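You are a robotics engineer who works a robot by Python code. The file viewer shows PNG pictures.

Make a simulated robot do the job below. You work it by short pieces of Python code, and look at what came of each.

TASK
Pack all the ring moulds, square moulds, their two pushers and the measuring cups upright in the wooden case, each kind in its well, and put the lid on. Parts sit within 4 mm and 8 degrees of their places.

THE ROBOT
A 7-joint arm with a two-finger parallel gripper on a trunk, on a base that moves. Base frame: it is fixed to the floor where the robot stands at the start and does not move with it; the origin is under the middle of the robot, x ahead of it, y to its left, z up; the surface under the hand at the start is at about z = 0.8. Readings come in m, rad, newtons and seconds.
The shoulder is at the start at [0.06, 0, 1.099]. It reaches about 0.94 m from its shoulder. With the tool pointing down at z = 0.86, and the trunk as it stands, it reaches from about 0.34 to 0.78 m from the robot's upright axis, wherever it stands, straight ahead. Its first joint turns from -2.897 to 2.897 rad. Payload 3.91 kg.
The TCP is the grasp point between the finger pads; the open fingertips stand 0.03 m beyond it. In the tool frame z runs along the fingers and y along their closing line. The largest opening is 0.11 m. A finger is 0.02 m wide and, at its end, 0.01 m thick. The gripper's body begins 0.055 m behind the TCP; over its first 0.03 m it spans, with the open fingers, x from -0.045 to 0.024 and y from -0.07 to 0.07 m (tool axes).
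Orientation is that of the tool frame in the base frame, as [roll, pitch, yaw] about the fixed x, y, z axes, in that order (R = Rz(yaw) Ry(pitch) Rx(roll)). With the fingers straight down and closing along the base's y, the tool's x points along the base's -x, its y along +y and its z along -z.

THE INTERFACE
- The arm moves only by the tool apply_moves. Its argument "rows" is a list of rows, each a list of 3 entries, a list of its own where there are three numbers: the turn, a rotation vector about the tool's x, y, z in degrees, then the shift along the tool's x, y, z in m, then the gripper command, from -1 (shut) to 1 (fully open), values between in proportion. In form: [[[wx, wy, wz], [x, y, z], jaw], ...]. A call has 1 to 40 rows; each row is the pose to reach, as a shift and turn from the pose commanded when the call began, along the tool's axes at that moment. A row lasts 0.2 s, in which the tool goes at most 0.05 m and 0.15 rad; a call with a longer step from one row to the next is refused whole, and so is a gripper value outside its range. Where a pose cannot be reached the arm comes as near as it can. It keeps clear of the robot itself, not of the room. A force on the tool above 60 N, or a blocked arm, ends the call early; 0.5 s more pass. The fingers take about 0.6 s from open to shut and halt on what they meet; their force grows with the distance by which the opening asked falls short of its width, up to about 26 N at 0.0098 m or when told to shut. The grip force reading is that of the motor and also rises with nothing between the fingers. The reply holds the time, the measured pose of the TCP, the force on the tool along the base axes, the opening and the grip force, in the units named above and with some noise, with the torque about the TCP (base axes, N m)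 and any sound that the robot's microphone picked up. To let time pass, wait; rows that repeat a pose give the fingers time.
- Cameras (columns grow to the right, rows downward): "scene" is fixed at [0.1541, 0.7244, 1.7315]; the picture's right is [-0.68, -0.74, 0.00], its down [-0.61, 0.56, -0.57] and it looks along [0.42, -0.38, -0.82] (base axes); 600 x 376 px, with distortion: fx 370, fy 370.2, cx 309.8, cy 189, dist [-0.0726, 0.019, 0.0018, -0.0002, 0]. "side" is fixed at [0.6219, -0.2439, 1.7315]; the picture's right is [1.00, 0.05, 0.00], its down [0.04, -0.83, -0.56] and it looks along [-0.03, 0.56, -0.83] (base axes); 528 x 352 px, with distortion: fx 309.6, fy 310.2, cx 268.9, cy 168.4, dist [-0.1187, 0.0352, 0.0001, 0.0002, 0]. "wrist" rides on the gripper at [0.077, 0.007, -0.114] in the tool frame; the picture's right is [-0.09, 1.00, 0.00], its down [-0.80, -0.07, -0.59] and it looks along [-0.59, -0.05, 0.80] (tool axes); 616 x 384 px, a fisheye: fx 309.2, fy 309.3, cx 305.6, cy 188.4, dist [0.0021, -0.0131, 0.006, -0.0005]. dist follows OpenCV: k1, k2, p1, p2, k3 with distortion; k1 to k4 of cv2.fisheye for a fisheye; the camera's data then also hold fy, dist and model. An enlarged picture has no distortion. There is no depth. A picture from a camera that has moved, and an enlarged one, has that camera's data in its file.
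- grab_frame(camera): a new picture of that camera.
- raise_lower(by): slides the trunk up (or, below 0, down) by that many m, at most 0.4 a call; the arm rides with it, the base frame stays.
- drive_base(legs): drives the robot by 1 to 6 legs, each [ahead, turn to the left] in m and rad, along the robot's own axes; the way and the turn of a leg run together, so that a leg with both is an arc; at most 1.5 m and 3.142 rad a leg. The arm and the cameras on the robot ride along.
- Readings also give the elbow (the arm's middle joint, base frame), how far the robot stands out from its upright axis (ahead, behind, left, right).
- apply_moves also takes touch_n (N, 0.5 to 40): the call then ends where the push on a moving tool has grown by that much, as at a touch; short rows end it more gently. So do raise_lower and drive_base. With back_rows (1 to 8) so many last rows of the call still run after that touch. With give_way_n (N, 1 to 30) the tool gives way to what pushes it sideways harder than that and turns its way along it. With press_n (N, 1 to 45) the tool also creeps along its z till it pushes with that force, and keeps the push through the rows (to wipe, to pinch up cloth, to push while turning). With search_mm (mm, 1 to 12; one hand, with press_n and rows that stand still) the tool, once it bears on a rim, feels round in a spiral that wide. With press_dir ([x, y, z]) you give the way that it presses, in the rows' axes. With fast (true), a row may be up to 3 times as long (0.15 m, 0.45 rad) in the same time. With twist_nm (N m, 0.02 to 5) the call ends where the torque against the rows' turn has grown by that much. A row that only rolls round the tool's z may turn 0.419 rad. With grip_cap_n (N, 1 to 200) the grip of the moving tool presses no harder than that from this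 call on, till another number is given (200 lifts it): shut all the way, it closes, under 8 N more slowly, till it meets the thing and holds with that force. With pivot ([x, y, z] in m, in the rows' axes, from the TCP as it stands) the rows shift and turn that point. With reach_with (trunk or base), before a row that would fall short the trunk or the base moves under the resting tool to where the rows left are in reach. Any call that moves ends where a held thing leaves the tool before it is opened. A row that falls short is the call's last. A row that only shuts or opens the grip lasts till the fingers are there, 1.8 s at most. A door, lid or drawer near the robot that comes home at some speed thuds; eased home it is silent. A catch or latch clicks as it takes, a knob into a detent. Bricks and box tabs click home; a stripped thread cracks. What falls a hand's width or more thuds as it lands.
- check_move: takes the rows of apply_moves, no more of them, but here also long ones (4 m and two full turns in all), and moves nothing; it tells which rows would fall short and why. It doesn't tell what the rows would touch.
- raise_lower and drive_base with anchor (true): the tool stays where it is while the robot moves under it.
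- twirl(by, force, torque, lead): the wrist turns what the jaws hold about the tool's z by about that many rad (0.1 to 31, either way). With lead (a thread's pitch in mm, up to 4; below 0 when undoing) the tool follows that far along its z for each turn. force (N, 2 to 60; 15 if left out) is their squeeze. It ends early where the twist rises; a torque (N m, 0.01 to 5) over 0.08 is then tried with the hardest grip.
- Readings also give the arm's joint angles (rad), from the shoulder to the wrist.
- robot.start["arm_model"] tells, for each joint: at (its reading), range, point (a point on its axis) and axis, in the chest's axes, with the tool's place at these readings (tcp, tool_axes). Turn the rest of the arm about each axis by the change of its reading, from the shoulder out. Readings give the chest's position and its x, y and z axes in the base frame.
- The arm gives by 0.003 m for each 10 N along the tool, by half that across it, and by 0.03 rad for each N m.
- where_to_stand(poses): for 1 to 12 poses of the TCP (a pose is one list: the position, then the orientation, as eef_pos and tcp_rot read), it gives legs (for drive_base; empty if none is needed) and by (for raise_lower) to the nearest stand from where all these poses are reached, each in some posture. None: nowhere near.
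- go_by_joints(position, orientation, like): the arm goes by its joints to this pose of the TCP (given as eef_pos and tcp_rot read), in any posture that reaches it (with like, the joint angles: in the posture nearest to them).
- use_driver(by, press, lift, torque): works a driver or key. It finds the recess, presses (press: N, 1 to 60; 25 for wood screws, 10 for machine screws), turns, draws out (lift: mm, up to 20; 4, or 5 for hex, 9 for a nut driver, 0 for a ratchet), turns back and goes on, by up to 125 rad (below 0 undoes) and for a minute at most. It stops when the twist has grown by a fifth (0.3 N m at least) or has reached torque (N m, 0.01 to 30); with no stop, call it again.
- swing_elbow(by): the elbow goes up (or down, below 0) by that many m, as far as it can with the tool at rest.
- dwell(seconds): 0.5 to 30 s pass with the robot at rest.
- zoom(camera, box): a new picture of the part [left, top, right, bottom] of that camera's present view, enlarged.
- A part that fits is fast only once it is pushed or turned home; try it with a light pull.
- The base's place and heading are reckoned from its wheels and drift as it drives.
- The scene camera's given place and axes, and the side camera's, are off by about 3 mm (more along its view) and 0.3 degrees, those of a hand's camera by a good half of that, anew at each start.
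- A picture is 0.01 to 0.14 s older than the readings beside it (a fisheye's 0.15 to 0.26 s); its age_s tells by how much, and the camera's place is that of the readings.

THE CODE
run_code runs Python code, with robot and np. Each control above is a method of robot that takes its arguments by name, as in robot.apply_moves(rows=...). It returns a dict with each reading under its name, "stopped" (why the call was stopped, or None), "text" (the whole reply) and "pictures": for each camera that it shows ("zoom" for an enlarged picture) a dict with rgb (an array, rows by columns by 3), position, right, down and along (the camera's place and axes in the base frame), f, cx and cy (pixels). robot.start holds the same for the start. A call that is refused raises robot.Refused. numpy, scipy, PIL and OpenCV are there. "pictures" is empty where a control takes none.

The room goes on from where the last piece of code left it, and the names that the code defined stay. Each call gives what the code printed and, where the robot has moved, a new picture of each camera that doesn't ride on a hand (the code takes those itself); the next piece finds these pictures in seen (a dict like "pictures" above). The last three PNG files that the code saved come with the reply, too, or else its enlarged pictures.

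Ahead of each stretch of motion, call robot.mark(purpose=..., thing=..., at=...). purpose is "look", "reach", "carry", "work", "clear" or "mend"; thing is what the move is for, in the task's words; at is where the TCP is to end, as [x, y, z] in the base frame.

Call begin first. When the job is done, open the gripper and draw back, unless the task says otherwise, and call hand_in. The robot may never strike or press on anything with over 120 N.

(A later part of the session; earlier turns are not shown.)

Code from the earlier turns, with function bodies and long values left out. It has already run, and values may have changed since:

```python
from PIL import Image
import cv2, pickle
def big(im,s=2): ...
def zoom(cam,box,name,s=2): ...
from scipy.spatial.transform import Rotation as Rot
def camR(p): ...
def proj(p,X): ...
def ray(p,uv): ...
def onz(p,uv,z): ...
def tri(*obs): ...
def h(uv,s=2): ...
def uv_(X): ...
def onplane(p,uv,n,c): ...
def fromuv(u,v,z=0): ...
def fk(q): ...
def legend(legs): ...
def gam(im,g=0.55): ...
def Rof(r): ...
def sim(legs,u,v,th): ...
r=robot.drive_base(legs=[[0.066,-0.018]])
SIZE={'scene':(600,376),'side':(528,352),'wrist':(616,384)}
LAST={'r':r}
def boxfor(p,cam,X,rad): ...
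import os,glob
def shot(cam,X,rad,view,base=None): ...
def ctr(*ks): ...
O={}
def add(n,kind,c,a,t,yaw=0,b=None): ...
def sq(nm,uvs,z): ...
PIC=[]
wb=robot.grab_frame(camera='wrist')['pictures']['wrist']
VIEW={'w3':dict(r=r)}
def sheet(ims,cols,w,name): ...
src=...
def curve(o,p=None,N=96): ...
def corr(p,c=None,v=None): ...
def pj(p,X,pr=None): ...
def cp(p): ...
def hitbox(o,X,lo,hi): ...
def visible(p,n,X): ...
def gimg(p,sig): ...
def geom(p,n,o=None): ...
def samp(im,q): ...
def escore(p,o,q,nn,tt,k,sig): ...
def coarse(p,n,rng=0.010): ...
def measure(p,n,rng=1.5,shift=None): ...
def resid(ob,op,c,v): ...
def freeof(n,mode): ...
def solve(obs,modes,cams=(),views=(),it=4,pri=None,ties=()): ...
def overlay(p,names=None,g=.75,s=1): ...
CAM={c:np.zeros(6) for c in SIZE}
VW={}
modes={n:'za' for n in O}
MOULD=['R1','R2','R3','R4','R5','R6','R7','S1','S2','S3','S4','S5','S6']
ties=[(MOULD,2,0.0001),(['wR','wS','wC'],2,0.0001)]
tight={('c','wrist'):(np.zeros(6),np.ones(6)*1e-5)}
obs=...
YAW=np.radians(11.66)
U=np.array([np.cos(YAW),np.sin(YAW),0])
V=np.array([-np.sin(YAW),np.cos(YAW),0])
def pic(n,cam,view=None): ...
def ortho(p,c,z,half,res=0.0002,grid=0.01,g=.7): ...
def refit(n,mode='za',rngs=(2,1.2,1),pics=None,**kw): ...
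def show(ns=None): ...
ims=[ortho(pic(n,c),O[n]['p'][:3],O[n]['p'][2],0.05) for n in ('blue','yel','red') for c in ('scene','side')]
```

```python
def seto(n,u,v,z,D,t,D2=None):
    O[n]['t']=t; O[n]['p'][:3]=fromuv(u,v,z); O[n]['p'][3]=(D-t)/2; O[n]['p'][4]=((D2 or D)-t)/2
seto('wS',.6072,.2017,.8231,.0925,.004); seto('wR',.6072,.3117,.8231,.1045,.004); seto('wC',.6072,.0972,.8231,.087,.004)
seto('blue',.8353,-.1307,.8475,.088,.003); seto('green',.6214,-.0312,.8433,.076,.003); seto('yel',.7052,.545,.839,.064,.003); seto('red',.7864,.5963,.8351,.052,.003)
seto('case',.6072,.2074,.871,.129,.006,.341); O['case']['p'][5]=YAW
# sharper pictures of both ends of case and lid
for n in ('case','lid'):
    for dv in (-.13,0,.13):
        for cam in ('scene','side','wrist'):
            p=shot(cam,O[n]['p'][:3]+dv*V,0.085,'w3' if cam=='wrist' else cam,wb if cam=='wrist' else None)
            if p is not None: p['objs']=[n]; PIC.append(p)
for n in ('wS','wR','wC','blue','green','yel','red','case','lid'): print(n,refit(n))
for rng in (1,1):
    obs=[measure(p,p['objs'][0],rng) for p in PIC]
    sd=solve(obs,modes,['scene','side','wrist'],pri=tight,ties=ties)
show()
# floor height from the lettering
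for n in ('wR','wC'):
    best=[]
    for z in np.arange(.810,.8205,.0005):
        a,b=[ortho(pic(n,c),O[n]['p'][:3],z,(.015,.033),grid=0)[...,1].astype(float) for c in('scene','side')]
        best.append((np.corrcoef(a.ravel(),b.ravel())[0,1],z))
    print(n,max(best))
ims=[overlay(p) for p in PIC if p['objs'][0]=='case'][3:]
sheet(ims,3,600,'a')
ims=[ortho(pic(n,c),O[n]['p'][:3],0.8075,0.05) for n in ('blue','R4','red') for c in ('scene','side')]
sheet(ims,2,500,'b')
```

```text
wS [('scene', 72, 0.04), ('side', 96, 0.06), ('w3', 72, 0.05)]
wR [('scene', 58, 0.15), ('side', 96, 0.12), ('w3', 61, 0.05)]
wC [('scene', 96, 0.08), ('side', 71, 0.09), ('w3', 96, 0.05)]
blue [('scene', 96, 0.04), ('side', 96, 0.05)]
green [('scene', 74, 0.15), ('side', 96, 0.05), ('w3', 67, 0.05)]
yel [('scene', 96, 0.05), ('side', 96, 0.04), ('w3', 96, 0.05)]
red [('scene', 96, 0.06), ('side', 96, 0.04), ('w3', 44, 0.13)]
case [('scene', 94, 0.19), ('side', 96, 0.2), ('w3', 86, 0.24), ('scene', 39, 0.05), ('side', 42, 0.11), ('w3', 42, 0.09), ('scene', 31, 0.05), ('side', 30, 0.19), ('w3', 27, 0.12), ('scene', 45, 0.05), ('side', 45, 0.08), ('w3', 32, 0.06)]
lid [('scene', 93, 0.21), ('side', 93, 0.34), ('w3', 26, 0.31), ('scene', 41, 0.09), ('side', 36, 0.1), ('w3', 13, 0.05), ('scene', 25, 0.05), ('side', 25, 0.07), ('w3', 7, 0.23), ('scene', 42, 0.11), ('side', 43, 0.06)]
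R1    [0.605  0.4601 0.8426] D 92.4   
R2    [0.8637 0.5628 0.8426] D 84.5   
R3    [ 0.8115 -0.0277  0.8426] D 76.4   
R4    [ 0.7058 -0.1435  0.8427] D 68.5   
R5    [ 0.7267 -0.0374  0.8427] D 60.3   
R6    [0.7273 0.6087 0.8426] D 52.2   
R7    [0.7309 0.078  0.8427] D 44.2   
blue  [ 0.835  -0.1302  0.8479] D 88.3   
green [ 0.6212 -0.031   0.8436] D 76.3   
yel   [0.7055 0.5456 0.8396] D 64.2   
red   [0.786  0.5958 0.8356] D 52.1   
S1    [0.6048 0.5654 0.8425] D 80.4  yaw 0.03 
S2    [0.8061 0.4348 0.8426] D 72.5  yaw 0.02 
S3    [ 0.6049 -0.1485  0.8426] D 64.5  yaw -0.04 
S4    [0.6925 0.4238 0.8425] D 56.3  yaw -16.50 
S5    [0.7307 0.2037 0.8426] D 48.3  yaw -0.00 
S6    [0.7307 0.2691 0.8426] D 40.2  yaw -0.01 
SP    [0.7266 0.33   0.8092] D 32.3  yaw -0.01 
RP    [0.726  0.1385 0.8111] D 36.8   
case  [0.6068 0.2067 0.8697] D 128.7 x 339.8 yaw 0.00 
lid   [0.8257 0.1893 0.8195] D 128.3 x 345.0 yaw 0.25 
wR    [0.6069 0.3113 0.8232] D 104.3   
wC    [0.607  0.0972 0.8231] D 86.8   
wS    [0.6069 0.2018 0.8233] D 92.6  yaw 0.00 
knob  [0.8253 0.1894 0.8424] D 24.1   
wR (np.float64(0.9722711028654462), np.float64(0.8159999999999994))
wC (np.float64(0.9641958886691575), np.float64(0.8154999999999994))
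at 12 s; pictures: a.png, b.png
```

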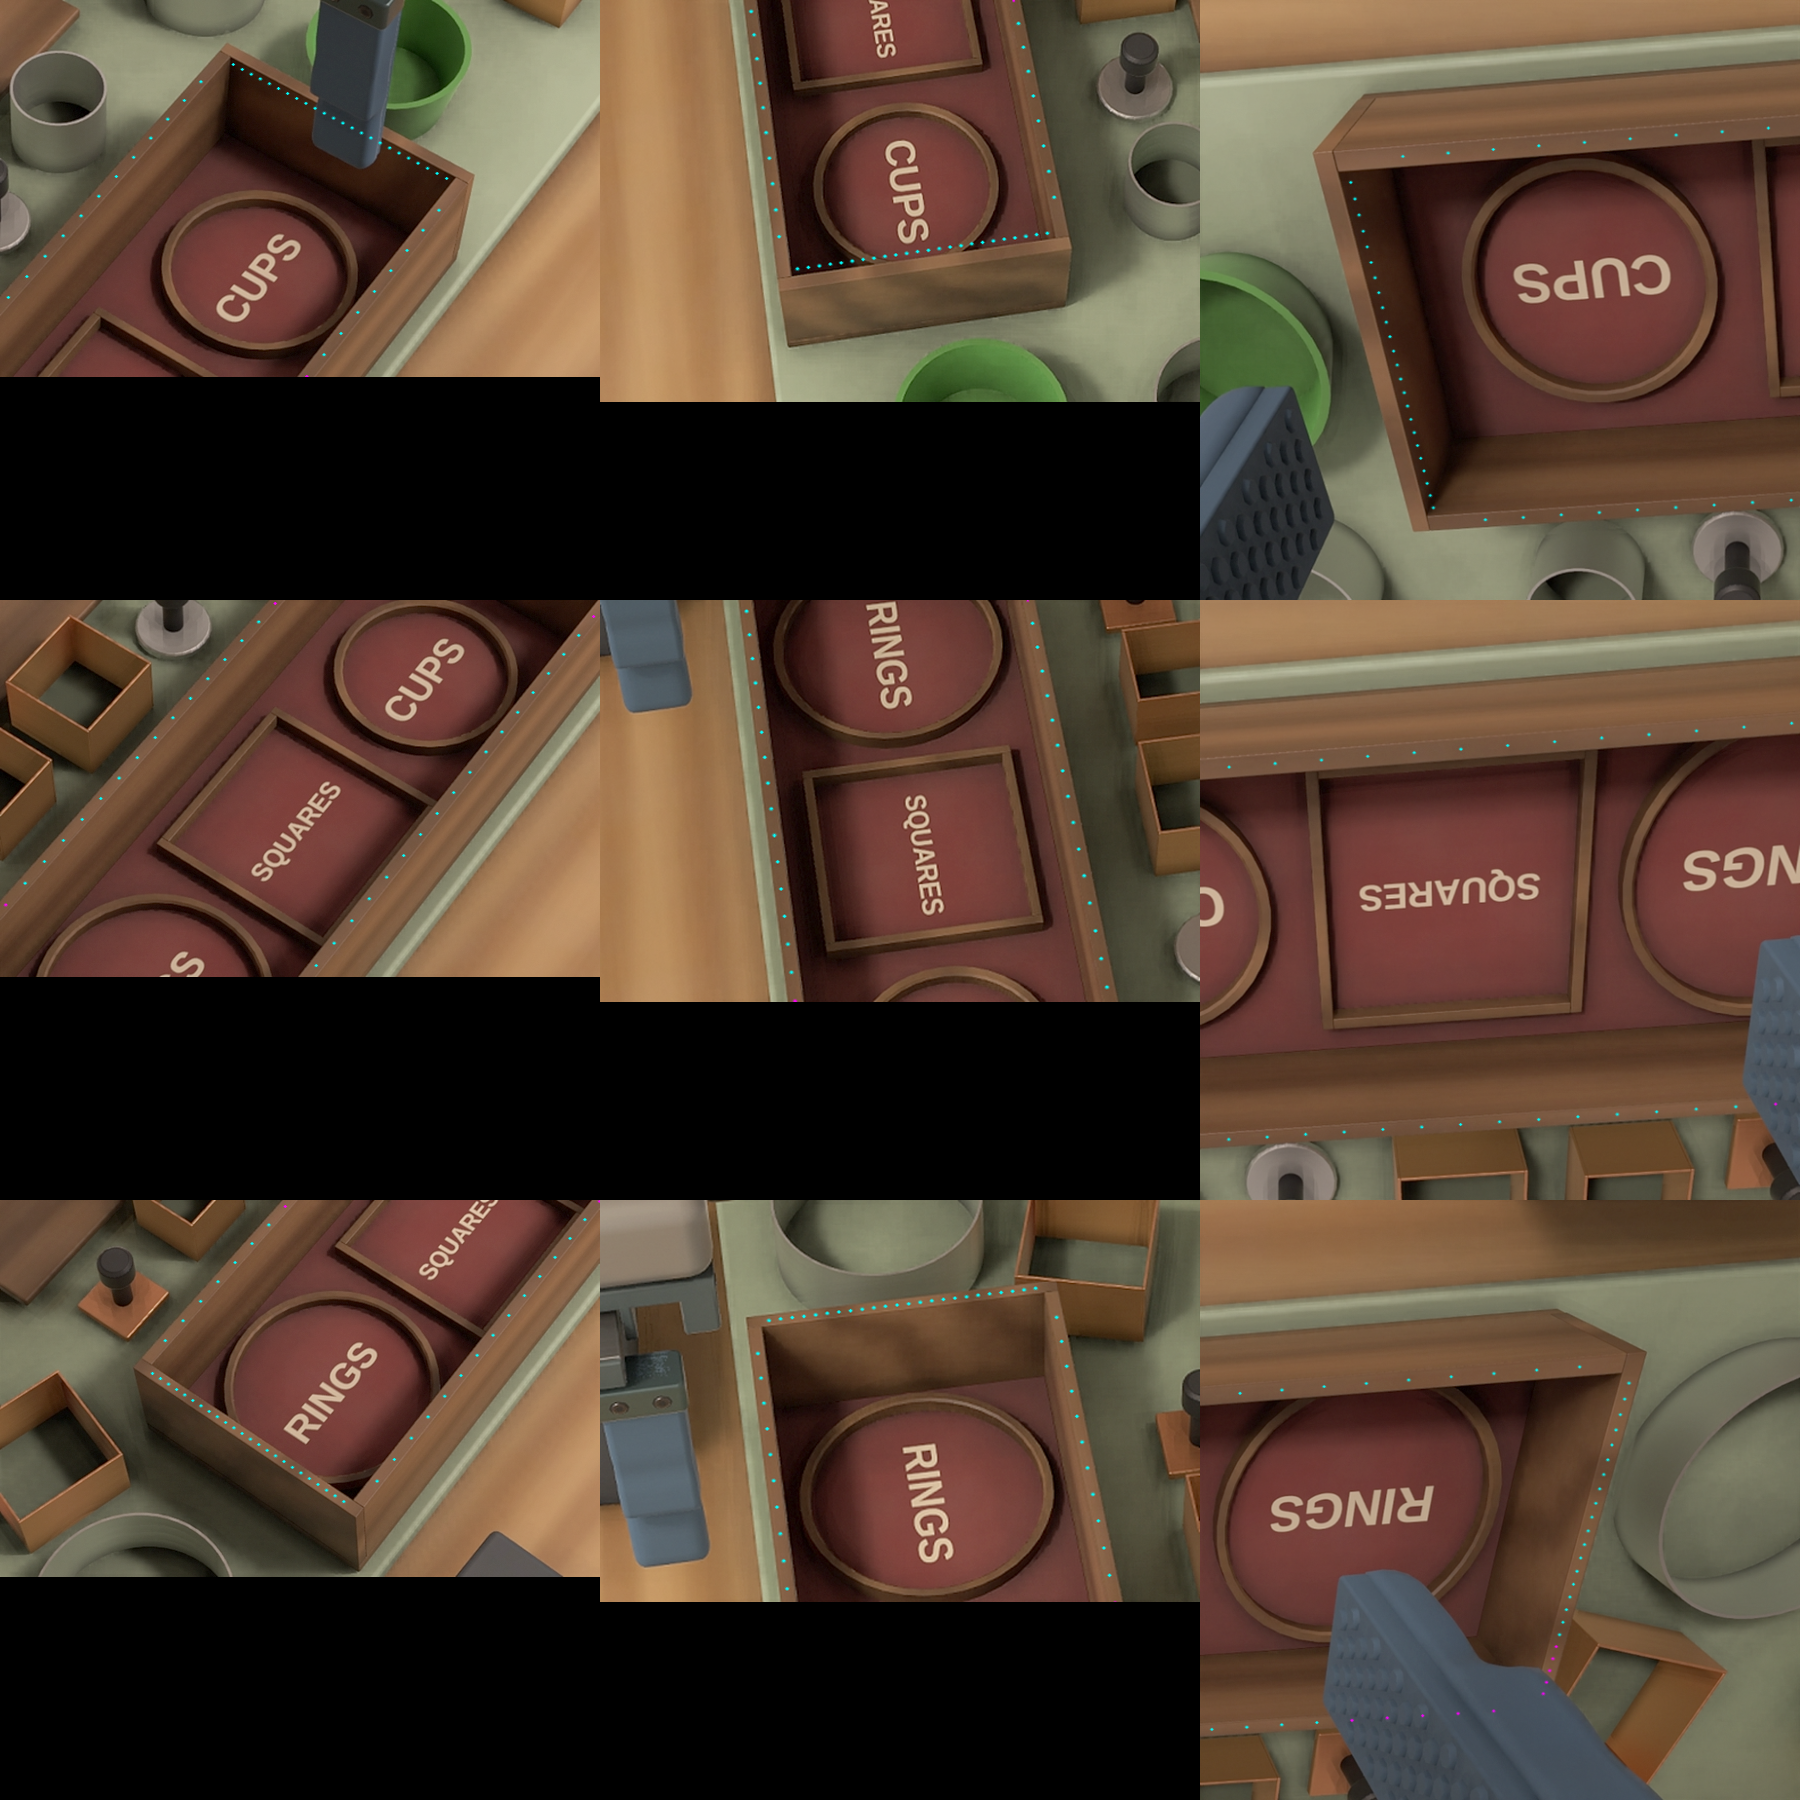

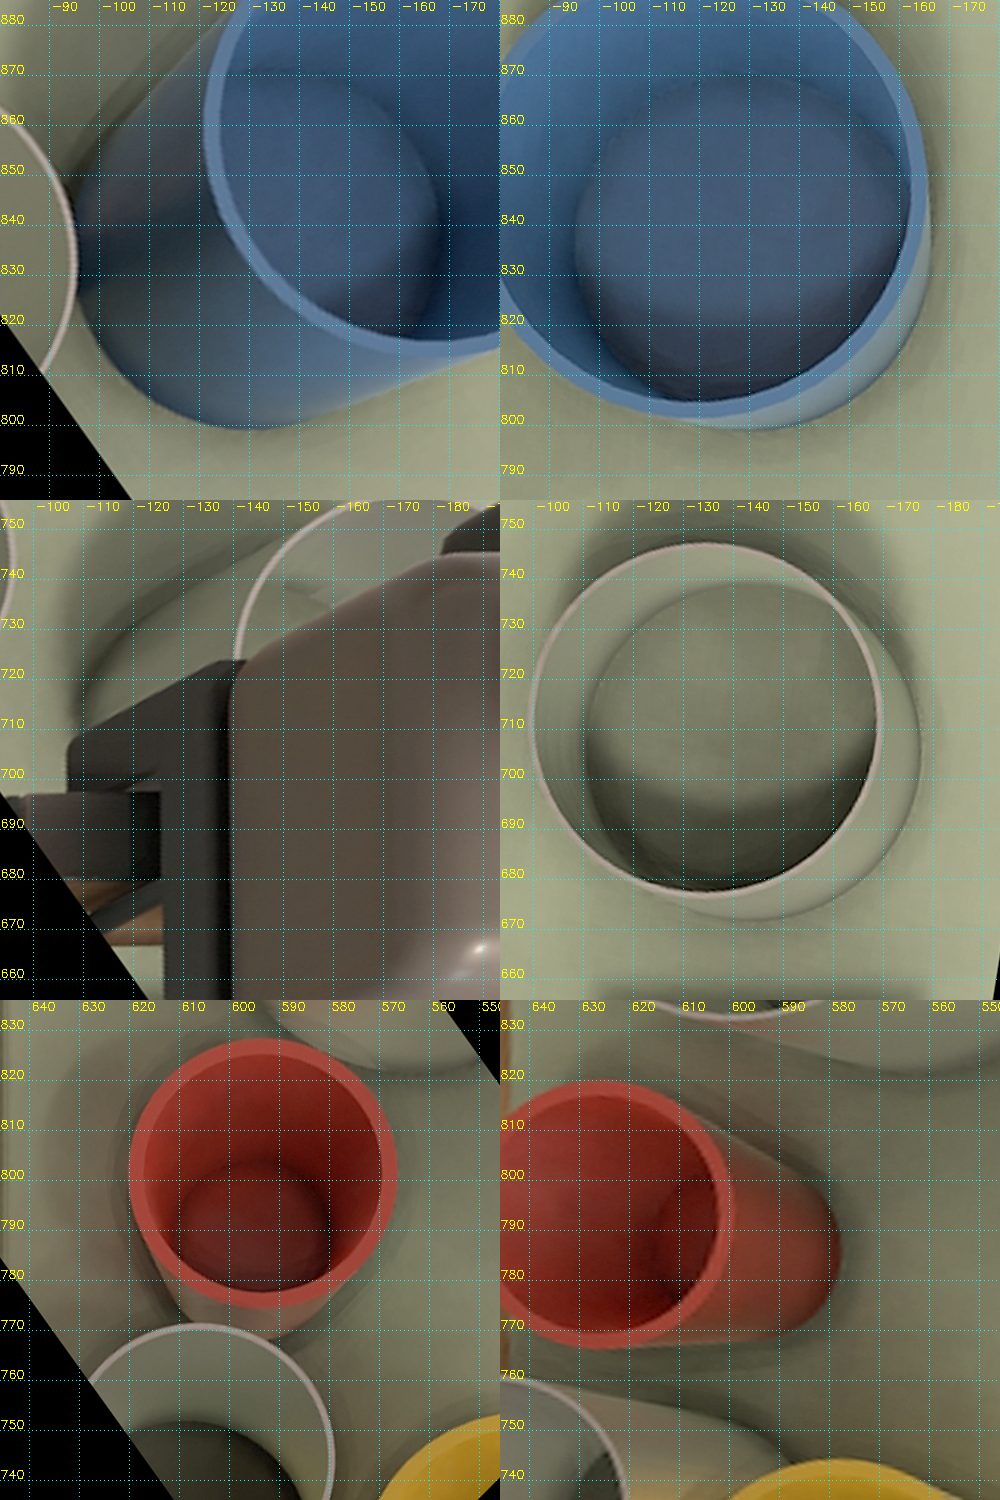

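```python
seto('case',.6068,.2037,.8697,.1287,.006,.3458); print(refit('case',rngs=(1.5,1))); show(['case'])
Rt=Rof(r); tcp=np.array(r['eef_pos'])
FP=[]
for s,box in ((-1,[135,125,235,225]),(1,[400,108,500,208])):
    p=dict(robot.zoom(camera='wrist',box=box)['pictures']['zoom']); p.update(cam='wrist',view='w3',objs=[]); FP.append(p)
    im=cv2.resize(gam(p['rgb'],.6),None,fx=2,fy=2,interpolation=cv2.INTER_CUBIC)
    def L(a,b,c=(0,255,255)):
        q=(pj(p,tcp+np.array([a,b])@Rt.T)+.5)*2-.5; cv2.line(im,tuple(np.round(q[0]*16).astype(int)),tuple(np.round(q[1]*16).astype(int)),c,1,cv2.LINE_AA,4)
    g=s*.055
    L([.01,g,.03],[-.01,g,.03]); L([.01,g,.03],[.01,g,-.05]); L([-.01,g,.03],[-.01,g,-.05]); L([.01,g,.03],[.01,g+s*.01,.03]); L([.01,g+s*.01,.03],[.01,g+s*.01,-.05])
    for z in np.arange(.02,-.05,-.01): L([.01,g,z],[.01,g+s*.02,z],(255,255,0))
    L([.01,g+s*.015,.01],[.01,g+s*.015,-.05],(255,0,255));L([.01,g+s*.02,.01],[.01,g+s*.02,-.05],(255,0,255))
    Image.fromarray(im).save('f%d.png'%(s+1))
```

```text
[('scene', 92, 0.19), ('side', 96, 0.2), ('w3', 86, 0.23), ('scene', 39, 0.04), ('side', 42, 0.1), ('w3', 42, 0.05), ('scene', 32, 0.05), ('side', 29, 0.19), ('w3', 27, 0.11), ('scene', 45, 0.1), ('side', 45, 0.09), ('w3', 31, 0.05)]
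case  [0.6068 0.2037 0.8697] D 128.7 x 345.8 yaw 0.00
at 12 s; pictures: f0.png, f2.png
```

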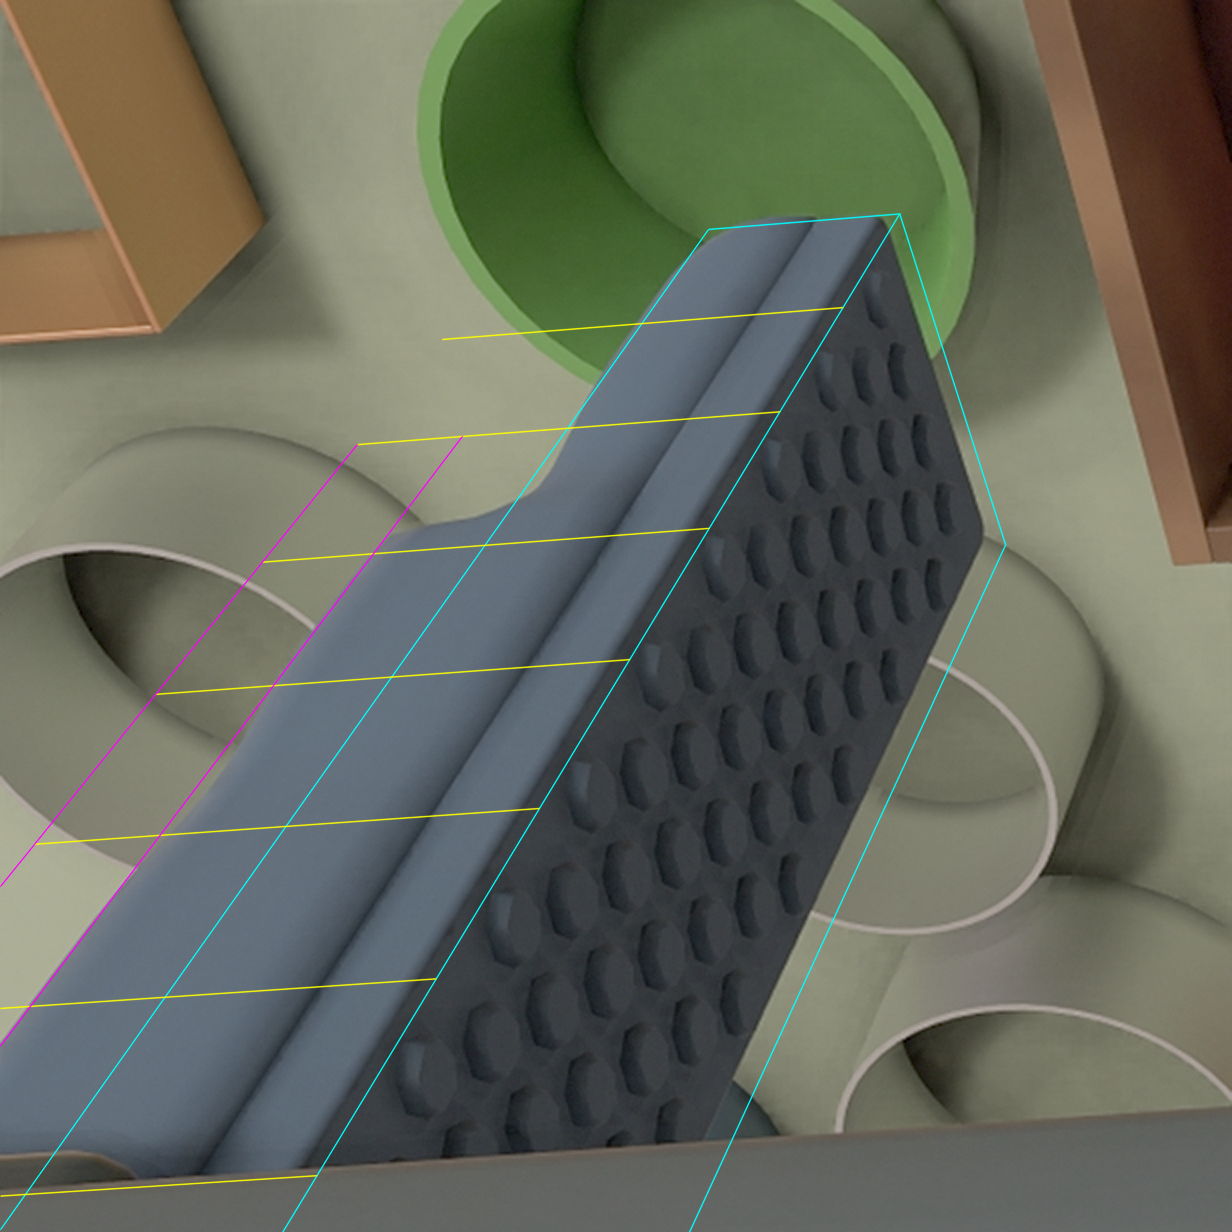

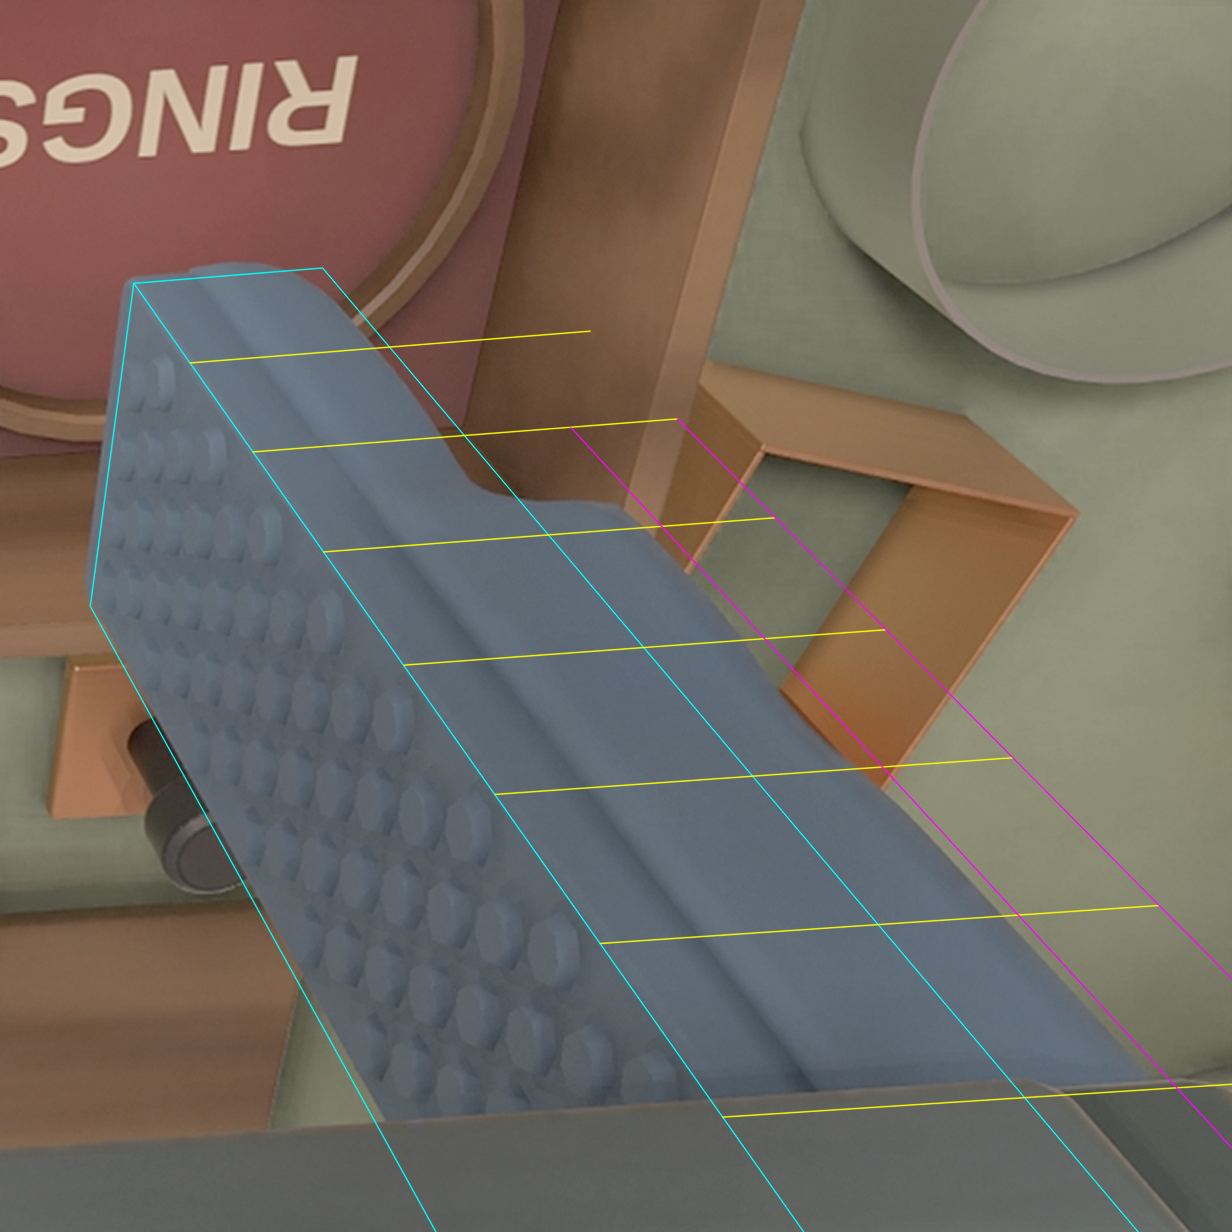

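```python
a_,b_=pic('SP','scene'),pic('SP','side')
print('SP knob',uv_(tri((cp(a_),(243*600/520,63*600/520)),(cp(b_),(287*528/520,58*528/520)))[0]))
a_,b_=pic('RP','scene'),pic('RP','side')
print('RP knob',uv_(tri((cp(a_),(259*600/520,(557-520)*600/520)),(cp(b_),(288*528/520,(588-520)*528/520)))[0]))
src2=r'''
MAT=0.8075; FLOOR=0.8155
def Rtool(yaw,tilt=0):
    """yaw, tilt in degrees; yaw about z from the case's axes; tilt leans the fingertips away from the robot"""
    return (Rot.from_rotvec([0,0,YAW+np.radians(yaw)])*Rot.from_rotvec([0,-np.radians(tilt),0])).as_matrix()@np.diag([-1.,1,-1])
def boxpts(lo,hi,st=0.003):
    ax=[np.linspace(l,h_,max(2,int((h_-l)/st)+2)) for l,h_ in zip(lo,hi)]; G=np.stack(np.meshgrid(*ax,indexing='ij'),-1).reshape(-1,3)
    return G[(np.isclose(G,lo)|np.isclose(G,hi)).any(1)]
BODY=np.concatenate([boxpts([-.045,-.072,-.11],[.024,.072,-.055],.008),boxpts([.06,-.02,-.15],[.11,.032,-.098],.008)])
def grippts(w):
    g=w/2; F=np.concatenate([boxpts([-.01,g,.005],[.01,g+.0103,.03]),boxpts([-.0105,g,-.04],[.0105,g+.017,.005],.004),boxpts([-.012,g,-.06],[.012,g+.02,-.04],.006)])
    return np.concatenate([F,F*[1,-1,1],BODY])
def sdbox(P,c,hs,yaw,z0,z1):
    d=P-c; x=d[:,0]*np.cos(yaw)+d[:,1]*np.sin(yaw); y=-d[:,0]*np.sin(yaw)+d[:,1]*np.cos(yaw)
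    q=np.stack([abs(x)-hs[0],abs(y)-hs[1],abs(P[:,2]-(z0+z1)/2)-(z1-z0)/2],1); return np.linalg.norm(np.maximum(q,0),axis=1)+np.minimum(q.max(1),0)
def sdcyl(P,c,rr,z1):
    q=np.stack([np.hypot(P[:,0]-c[0],P[:,1]-c[1])-rr,P[:,2]-z1],1); return np.linalg.norm(np.maximum(q,0),axis=1)+np.minimum(q.max(1),0)
def clear(P,skip=(),OO=None):
    OO=OO or O; out=[]
    for n,o in OO.items():
        if n in skip or o.get('gone'): continue
        p=o['p']; a=p[3]+o['t']/2
        if n=='case':
            d=min(sdbox(P,p[:3]+s*p[3]*U,(.003,p[4]+.003),p[5],.7,p[2]).min() for s in(1,-1)); d=min(d,min(sdbox(P,p[:3]+s*p[4]*V,(p[3],.003),p[5],.7,p[2]).min() for s in(1,-1)))
        elif o['kind']=='circ': d=sdcyl(P,p,a,p[2]).min()
        else: d=sdbox(P,p[:3],(a,a if o['kind']=='sq' else p[4]),p[5],.7,p[2]).min()
        if n in('RP','SP'): d=min(d,sdcyl(P,p,.008,p[2]+.04).min())
        out.append((round(float(d)*1000,1),n))
    out.append((round(1000*float(sdbox(P,fromuv(.42,.405),(.075,.066),YAW,.7,.872).min()),1),'printer'))
    out.append((round(1000*float(sdbox(P,fromuv(.72,.90),(.24,.225),YAW,.7,.85).min()),1),'tray'))
    out.append((round(1000*float((.945-P@U).min()),1),'wall'))
    out.append((round(1000*float(P[:,2].min()-MAT),1),'mat'))
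    return sorted(out)
SHO=np.array([0.0509,0.2667,1.099])
def wdist(P,R): return np.linalg.norm(P-R[:,2]*0.205-SHO)
'''
exec(src2)
import copy
WELL={n:('wR' if n[0]=='R' else 'wS' if n[0]=='S' else 'wC') for n in O if n not in('case','lid','knob','wR','wS','wC')}
ORDER=['RP','R7','R6','R5','R4','R3','R2','R1','SP','S6','S5','S4','S3','S2','S1','blue','green','yel','red']
def width(n): return 0.016 if n in('RP','SP') else 2*O[n]['p'][3]+O[n]['t']
def gpoint(n,o=None):
    p=(o or O[n])['p'][:3].copy()
    return p+np.array([0,0,0.033 if n in('RP','SP') else -0.007 if n[0] in 'RS' else 0])
OO=copy.deepcopy(O)
TILT=dict(R2=28,blue=29,red=13,R3=12,S2=4,R6=3,R4=3)
for n in ORDER:
    tl=TILT.get(n,0); dep=0.021 if n not in('green','yel','red') else 0.025
    print(n,'width %.1f'%(1000*width(n)),'tilt',tl)
    yaws=[np.degrees(O[n]['p'][5]-YAW)] if n[0]=='S' else range(-60,61,15)
    s=''
    for y in yaws:
        R=Rtool(y,tl); P=gpoint(n)-R[:,2]*dep; c=clear(grippts(min(.11,width(n)+.012))@R.T+P,(n,),OO); s+=' %d:%s%.0f/%.0f'%(y,c[0][1],c[0][0],1000*wdist(P,R))
    print('  pick ',s)
    OO[n]['p'][:2]=O[WELL[n]]['p'][:2]; OO[n]['p'][2]+=0.008+dict(green=.003+.007,yel=.006+.008,red=.009+.009).get(n,0); 
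    if n[0]=='S': OO[n]['p'][5]=YAW
    s=''
    for y in ([0] if n[0]=='S' else range(-60,61,15)):
        R=Rtool(y,tl); P=gpoint(n,OO[n])-R[:,2]*dep; c=clear(grippts(width(n)+.006)@R.T+P,(n,),OO); s+=' %d:%s%.0f'%(y,c[0][1],c[0][0])
    print('  place',s)
    OO[n]['p'][2]-=dict(green=.007,yel=.008,red=.009).get(n,0)
```

```text
SP knob [0.7254 0.329  0.8491]
RP knob [0.7255 0.138  0.8492]
RP width 16.0 tilt 0
  pick   -60:lid18/633 -45:S517/633 -30:R713/633 -15:R712/633 0:R714/633 15:R713/633 30:R712/633 45:R715/633 60:lid18/633
  place  -60:wR20 -45:wR20 -30:wR20 -15:wR20 0:wR20 15:wR20 30:wR20 45:wR20 60:wR20
R7 width 44.2 tilt 0
  pick   -60:lid7/652 -45:lid7/652 -30:lid8/652 -15:lid14/652 0:mat19/652 15:lid14/652 30:lid8/652 45:lid7/652 60:lid7/652
  place  -60:wR12 -45:wR12 -30:wR12 -15:wR12 0:wR12 15:wR12 30:wR12 45:wR12 60:wR12
R6 width 52.2 tilt 3
  pick   -60:yel2/720 -45:yel-6/717 -30:yel-9/714 -15:yel-8/712 0:yel-8/710 15:yel-2/708 30:red8/708 45:red-3/708 60:red-8/710
  place  -60:R77 -45:R77 -30:R77 -15:R77 0:R77 15:R77 30:R77 45:R77 60:R77
R5 width 60.3 tilt 0
  pick   -60:R32/687 -45:R39/687 -30:mat19/687 -15:mat19/687 0:mat19/687 15:mat19/687 30:mat19/687 45:R319/687 60:R38/687
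  place  -60:R67 -45:R67 -30:R67 -15:R67 0:R67 15:R67 30:R67 45:R67 60:R67
R4 width 68.5 tilt 3
  pick   -60:S316/710 -45:mat19/709 -30:mat19/709 -15:mat19/710 0:mat19/711 15:mat19/713 30:mat19/715 45:mat19/718 60:S316/721
  place  -60:case6 -45:R57 -30:case6 -15:case4 0:case5 15:case4 30:R57 45:R57 60:case6
R3 width 76.4 tilt 12
  pick   -60:lid12/726 -45:lid5/719 -30:lid5/715 -15:lid5/715 0:blue5/718 15:blue2/725 30:blue1/734 45:blue7/744 60:lid12/756
  place  -60:case0 -45:case6 -30:case1 -15:case-1 0:case1 15:case1 30:case5 45:case6 60:case0
R2 width 84.5 tilt 28
  pick   -60:mat16/817 -45:mat16/789 -30:mat16/764 -15:mat16/743 0:mat16/727 15:mat16/719 30:red12/719 45:red2/728 60:red-1/743
  place  -60:case-3 -45:case-2 -30:case-3 -15:case-3 0:case-3 15:case-1 30:case4 45:case-2 60:case-3
R1 width 92.4 tilt 0
  pick   -60:mat19/544 -45:S113/544 -30:S16/544 -15:S12/544 0:S13/544 15:S12/544 30:S16/544 45:S46/544 60:S43/544
  place  -60:case-3 -45:case4 -30:case-3 -15:case-3 0:case-2 15:case-3 30:case-3 45:case4 60:case-3
SP width 16.0 tilt 0
  pick   0:S616/629
  place  0:wS18
S6 width 40.2 tilt 0
  pick   0:S55/628
  place  0:wS11
S5 width 48.3 tilt 0
  pick   0:mat19/630
  place  0:S67
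S4 width 56.3 tilt 0
  pick   -16:case0/615
  place  0:S57
S3 width 64.5 tilt 0
  pick   0:mat19/642
  place  0:S47
S2 width 72.5 tilt 4
  pick   0:mat18/712
  place  0:S37
S1 width 80.4 tilt 0
  pick   0:mat19/593
  place  0:S27
blue width 88.3 tilt 29
  pick   -60:mat28/736 -45:mat28/723 -30:mat28/717 -15:mat28/720 0:mat28/731 15:mat28/749 30:mat28/773 45:mat28/800 60:mat28/829
  place  -60:case-2 -45:case-0 -30:case4 -15:case0 0:case-2 15:case-3 30:case-2 45:case-0 60:case-2
green width 76.3 tilt 0
  pick   -60:case22/590 -45:case11/590 -30:case4/590 -15:case0/590 0:case1/590 15:case0/590 30:case4/590 45:case11/590 60:case22/590
  place  -60:blue1 -45:blue1 -30:blue1 -15:blue1 0:blue1 15:blue1 30:blue1 45:blue1 60:blue1
yel width 64.2 tilt 0
  pick   -60:red20/671 -45:red19/671 -30:red23/671 -15:mat27/671 0:mat27/671 15:mat27/671 30:mat27/671 45:mat27/671 60:mat27/671
  place  -60:blue1 -45:blue1 -30:blue1 -15:blue1 0:blue1 15:blue1 30:blue1 45:blue1 60:blue1
red width 52.1 tilt 13
  pick   -60:mat21/764 -45:mat21/751 -30:mat21/738 -15:mat21/728 0:mat21/720 15:mat21/715 30:mat21/714 45:mat21/717 60:mat21/723
  place  -60:blue-1 -45:blue-1 -30:blue-1 -15:blue-1 0:blue-1 15:blue-1 30:blue-1 45:blue-1 60:blue-1
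at 12 s; pictures: none, as the robot has not moved
```

```python
src3=r'''
def jaw(w): return float(np.clip(w/0.055-1,-1,1))
def torows(poses):
    return [[[float(x) for x in np.degrees(Rot.from_matrix(C['R'].T@R).as_rotvec())],[float(x) for x in C['R'].T@(P-C['P'])],jaw(w)] for P,R,w in poses]
def slerp(R0,R1,s): return R0@Rot.from_rotvec(s*Rot.from_matrix(R0.T@R1).as_rotvec()).as_matrix()
def bez(pts,n=120):
    t=np.linspace(0,1,n)[:,None]; pts=[np.array(p,float) for p in pts]
    while len(pts)>1: pts=[(1-t)*a+t*b for a,b in zip(pts[:-1],pts[1:])]
    return pts[0]
def timed(P,Rs,vlim,acc=0.45,wmax=0.6):
    ds=np.linalg.norm(np.diff(P,axis=0),axis=1)+1e-9
    da=np.array([np.linalg.norm(Rot.from_matrix(a.T@b).as_rotvec()) for a,b in zip(Rs[:-1],Rs[1:])])
    v=np.array(vlim,float).copy(); v[1:]=np.minimum(v[1:],wmax*ds/np.maximum(da,1e-9)); v[0]=min(v[0],.02); v[-1]=min(v[-1],.012)
    for i in range(1,len(v)): v[i]=min(v[i],np.sqrt(v[i-1]**2+2*acc*ds[i-1]))
    for i in range(len(v)-2,-1,-1): v[i]=min(v[i],np.sqrt(v[i+1]**2+2*acc*.7*ds[i]))
    t=np.r_[0,np.cumsum(2*ds/(v[1:]+v[:-1]))]; n=max(1,int(np.ceil(t[-1]/0.2)))
    return np.interp(np.arange(1,n+1)/n*t[-1],t,np.arange(len(t)))
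def arc(P1,R1,w1=None,z0=None,z1=None,rise=0.035,vup=0.10,vdn=0.07,vmax=0.2,P0=None,R0=None,w0=None,ctrl=None):
    """straight up to z0, over an arch, straight down from z1 to P1; the turn and the fingers' change happen in the arch"""
    P0=C['P'] if P0 is None else P0; R0=C['R'] if R0 is None else R0; w0=C['w'] if w0 is None else w0; w1=w0 if w1 is None else w1
    A=np.r_[P0[:2],max(P0[2],z0 if z0 is not None else 0)]; B=np.r_[P1[:2],max(P1[2],z1 if z1 is not None else 0)]
    zt=max(A[2],B[2])+rise
    mid=bez([A]+(ctrl if ctrl is not None else [np.r_[A[:2],zt],np.r_[B[:2],zt]])+[B])
    up=np.linspace(P0,A,30)[:-1] if A[2]-P0[2]>1e-5 else np.zeros((0,3)); dn=np.linspace(B,P1,30)[1:] if B[2]-P1[2]>1e-5 else np.zeros((0,3))
    L=np.r_[0,np.cumsum(np.linalg.norm(np.diff(mid,axis=0),axis=1))]; x=L/L[-1]; sm=0.5*(3*x**2-2*x**3)+0.5*x
    P=np.concatenate([up,mid,dn]); s=np.r_[np.zeros(len(up)),sm,np.ones(len(dn))]; Rs=[slerp(R0,R1,q) for q in s]
    k=timed(P,Rs,np.r_[np.full(len(up),vup),np.full(len(mid),vmax),np.full(len(dn),vdn)]); ii=np.arange(len(P))
    out=[]
    for q in k:
        sq_=np.interp(q,ii,s); out.append((np.array([np.interp(q,ii,P[:,j]) for j in range(3)]),slerp(R0,R1,sq_),w1 if sq_>0.1 else w0))
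    return out
def line(P1,R1=None,v=0.06,P0=None,R0=None,w=None):
    P0=C['P'] if P0 is None else P0; R0=C['R'] if R0 is None else R0; R1=R0 if R1 is None else R1; w=C['w'] if w is None else w
    s=np.linspace(0,1,60); P=P0+s[:,None]*(P1-P0); k=timed(P,[slerp(R0,R1,q) for q in s],np.full(60,v))/59
    return [(P0+q*(P1-P0),slerp(R0,R1,q),w) for q in k]
def go(poses,quiet=False,**kw):
    r=robot.apply_moves(rows=torows(poses),**kw); LAST['r']=r
    C['P'],C['R'],C['w']=poses[-1]
    P=np.array(r['eef_pos']); e=P-C['P']; er=Rot.from_matrix(Rof(r)@C['R'].T).as_rotvec()
    if r['stopped']: print('STOPPED',r['stopped']); print(r['text'])
    extra=[l for l in r['text'].split('\n') if l.split(':')[0] not in ('clock','eef_pos','tcp_rot','ft_force','wrist_torque','grip_width','grasp_force','joint angles','elbow','trunk travel left (down, up)','robot x, y, heading','stands out','chest position','chest axes') and not l.startswith('at ')]
    print('t=%.1f rows %d at'%(r['clock'],len(poses)),uv_(P),'err mm',(1000*uv_(e)).round(1),'mrad',(1000*uv_(er)).round(1),'F',r['ft_force'],'w',r['grip_width'],'gf',r['grasp_force'],'chest z',r['chest position'][2],extra or '')
    LOG.append(dict(r={k:v for k,v in r.items() if k!='pictures'},P=C['P'].copy(),R=C['R'].copy(),w=C['w']))
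    return r
def pathclear(poses,skip=(),held=None,wf=None):
    m=(999,''); prev=(C['P'],C['R'],C['w'])
    for q in poses:
        for s in (.5,1):
            P=prev[0]+s*(q[0]-prev[0]); R=slerp(prev[1],q[1],s); pts=grippts(wf if wf is not None else q[2])[::2]
            c=clear(pts@R.T+P,skip)[0]
            if c<m: m=c+(uv_(P).round(3),) if c[0]<m[0] else m
        prev=q
    return m
def look(names,cams=('wrist',),rng=0.003,keep=True):
    v='v%d'%len(LOG); r=LAST['r']; VIEW[v]=dict(r={k:x for k,x in r.items() if k!='pictures'}); out=[]
    wb=robot.grab_frame(camera='wrist')['pictures']['wrist']; VIEW[v]['wb']=wb
    for n in names:
        o=O[n]; rad=max(o['p'][3:5] if o['kind']=='rect' else o['p'][3:4])*(1.45 if o['kind']=='sq' else 1.1)+0.008
        for cam in cams:
            p=shot(cam,o['p'][:3],rad,v if cam=='wrist' else cam,wb if cam=='wrist' else None)
            if p is None: continue
            p['objs']=[n]; p['tag']=v
            if geom(p,n)[-1].sum()<14: continue
            out.append(p)
            if keep: PIC.append(p)
    return out
def offs(ps,mode=''):
    """where each picture alone puts its part, against the map (mm, deg)"""
    res={}
    for p in ps:
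        n=p['objs'][0]; p0=O[n]['p'].copy()
        sh,q=coarse(p,n,0.0022 if n in NESTED else 0.004)
        if sh is None: continue
        solve([measure(p,n,1.,sh)],{n:mode})
        ob=measure(p,n,.8); solve([ob],{n:mode}); d=O[n]['p']-p0; res[n,p['cam']]=O[n]['p'].copy(); O[n]['p'][:]=p0
        print('  %s/%s d'%(n,p['view']),(1000*uv_(d[:3])).round(2),'yaw %.2f'%np.degrees(d[5]),('tilt %s'%np.degrees(d[6:]).round(1) if 't' in mode else ''),'n',len(ob['i']),'rms %.2f'%ob.get('rms',-1))
    return res
def clean():
    for f in glob.glob('*_zoom.png'):
        try: os.remove(f)
        except: pass
'''
exec(src3)
LOG=[]; NESTED=set()
r=LAST['r']
C=dict(P=np.array(r['eef_pos']),R=Rot.from_rotvec([0,0,0.2162]).as_matrix()@np.diag([-1.,1,-1]),w=0.11)
R1=Rtool(0); G=np.r_[O['SP']['p'][:2],0.8652]; H=G+[0,0,0.035]
ps=arc(H,R1,0.032,ctrl=[C['P']+(H-C['P'])*[.5,.5,.25],H+[0,0,.08]])
print(len(ps),pathclear(ps)); print(robot.check_move(rows=torows(ps))['text'])
robot.mark(purpose='reach',thing='square pusher',at=[float(x) for x in G])
go(ps)
L=look(['SP','S6','S5','S4','RP','R7','lid']); offs(L)
sheet([overlay(p) for p in L[:4]],2,616,'a'); big(gam(VIEW['v1']['wb']['rgb'],.7)).save('b.png')
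```

```text
12 (25.1, 'SP', array([0.727, 0.33 , 0.9  ]))
every row is in reach
t=14.8 rows 12 at [0.7283 0.3295 0.8993] err mm [ 1.7 -0.5 -0.9] mrad [2.6 2.  4.1] F [-0.6, -0.2, -0.3] w 0.0323 gf 0.1 chest z 1.0986 ["joints allow a turn about the tool's z of: [3.491, -3.665]"]
  SP/v1 d [-1.1  -0.56  0.  ] yaw 0.17  n 80 rms 0.19
  S6/v1 d [-1.66  0.24  0.  ] yaw -0.14  n 86 rms 0.16
  S5/v1 d [-1.61  0.82  0.  ] yaw -0.06  n 96 rms 0.17
  S4/v1 d [-0.83 -0.93  0.  ] yaw -0.16  n 96 rms 0.35
  RP/v1 d [-1.48  0.35  0.  ] yaw 0.00  n 79 rms 0.35
  R7/v1 d [-1.91  1.36  0.  ] yaw 0.00  n 96 rms 0.13
  lid/v1 d [-2.42  1.62  0.  ] yaw -0.04  n 41 rms 0.30
at 15 s; pictures: scene, side, a.png, b.png
```

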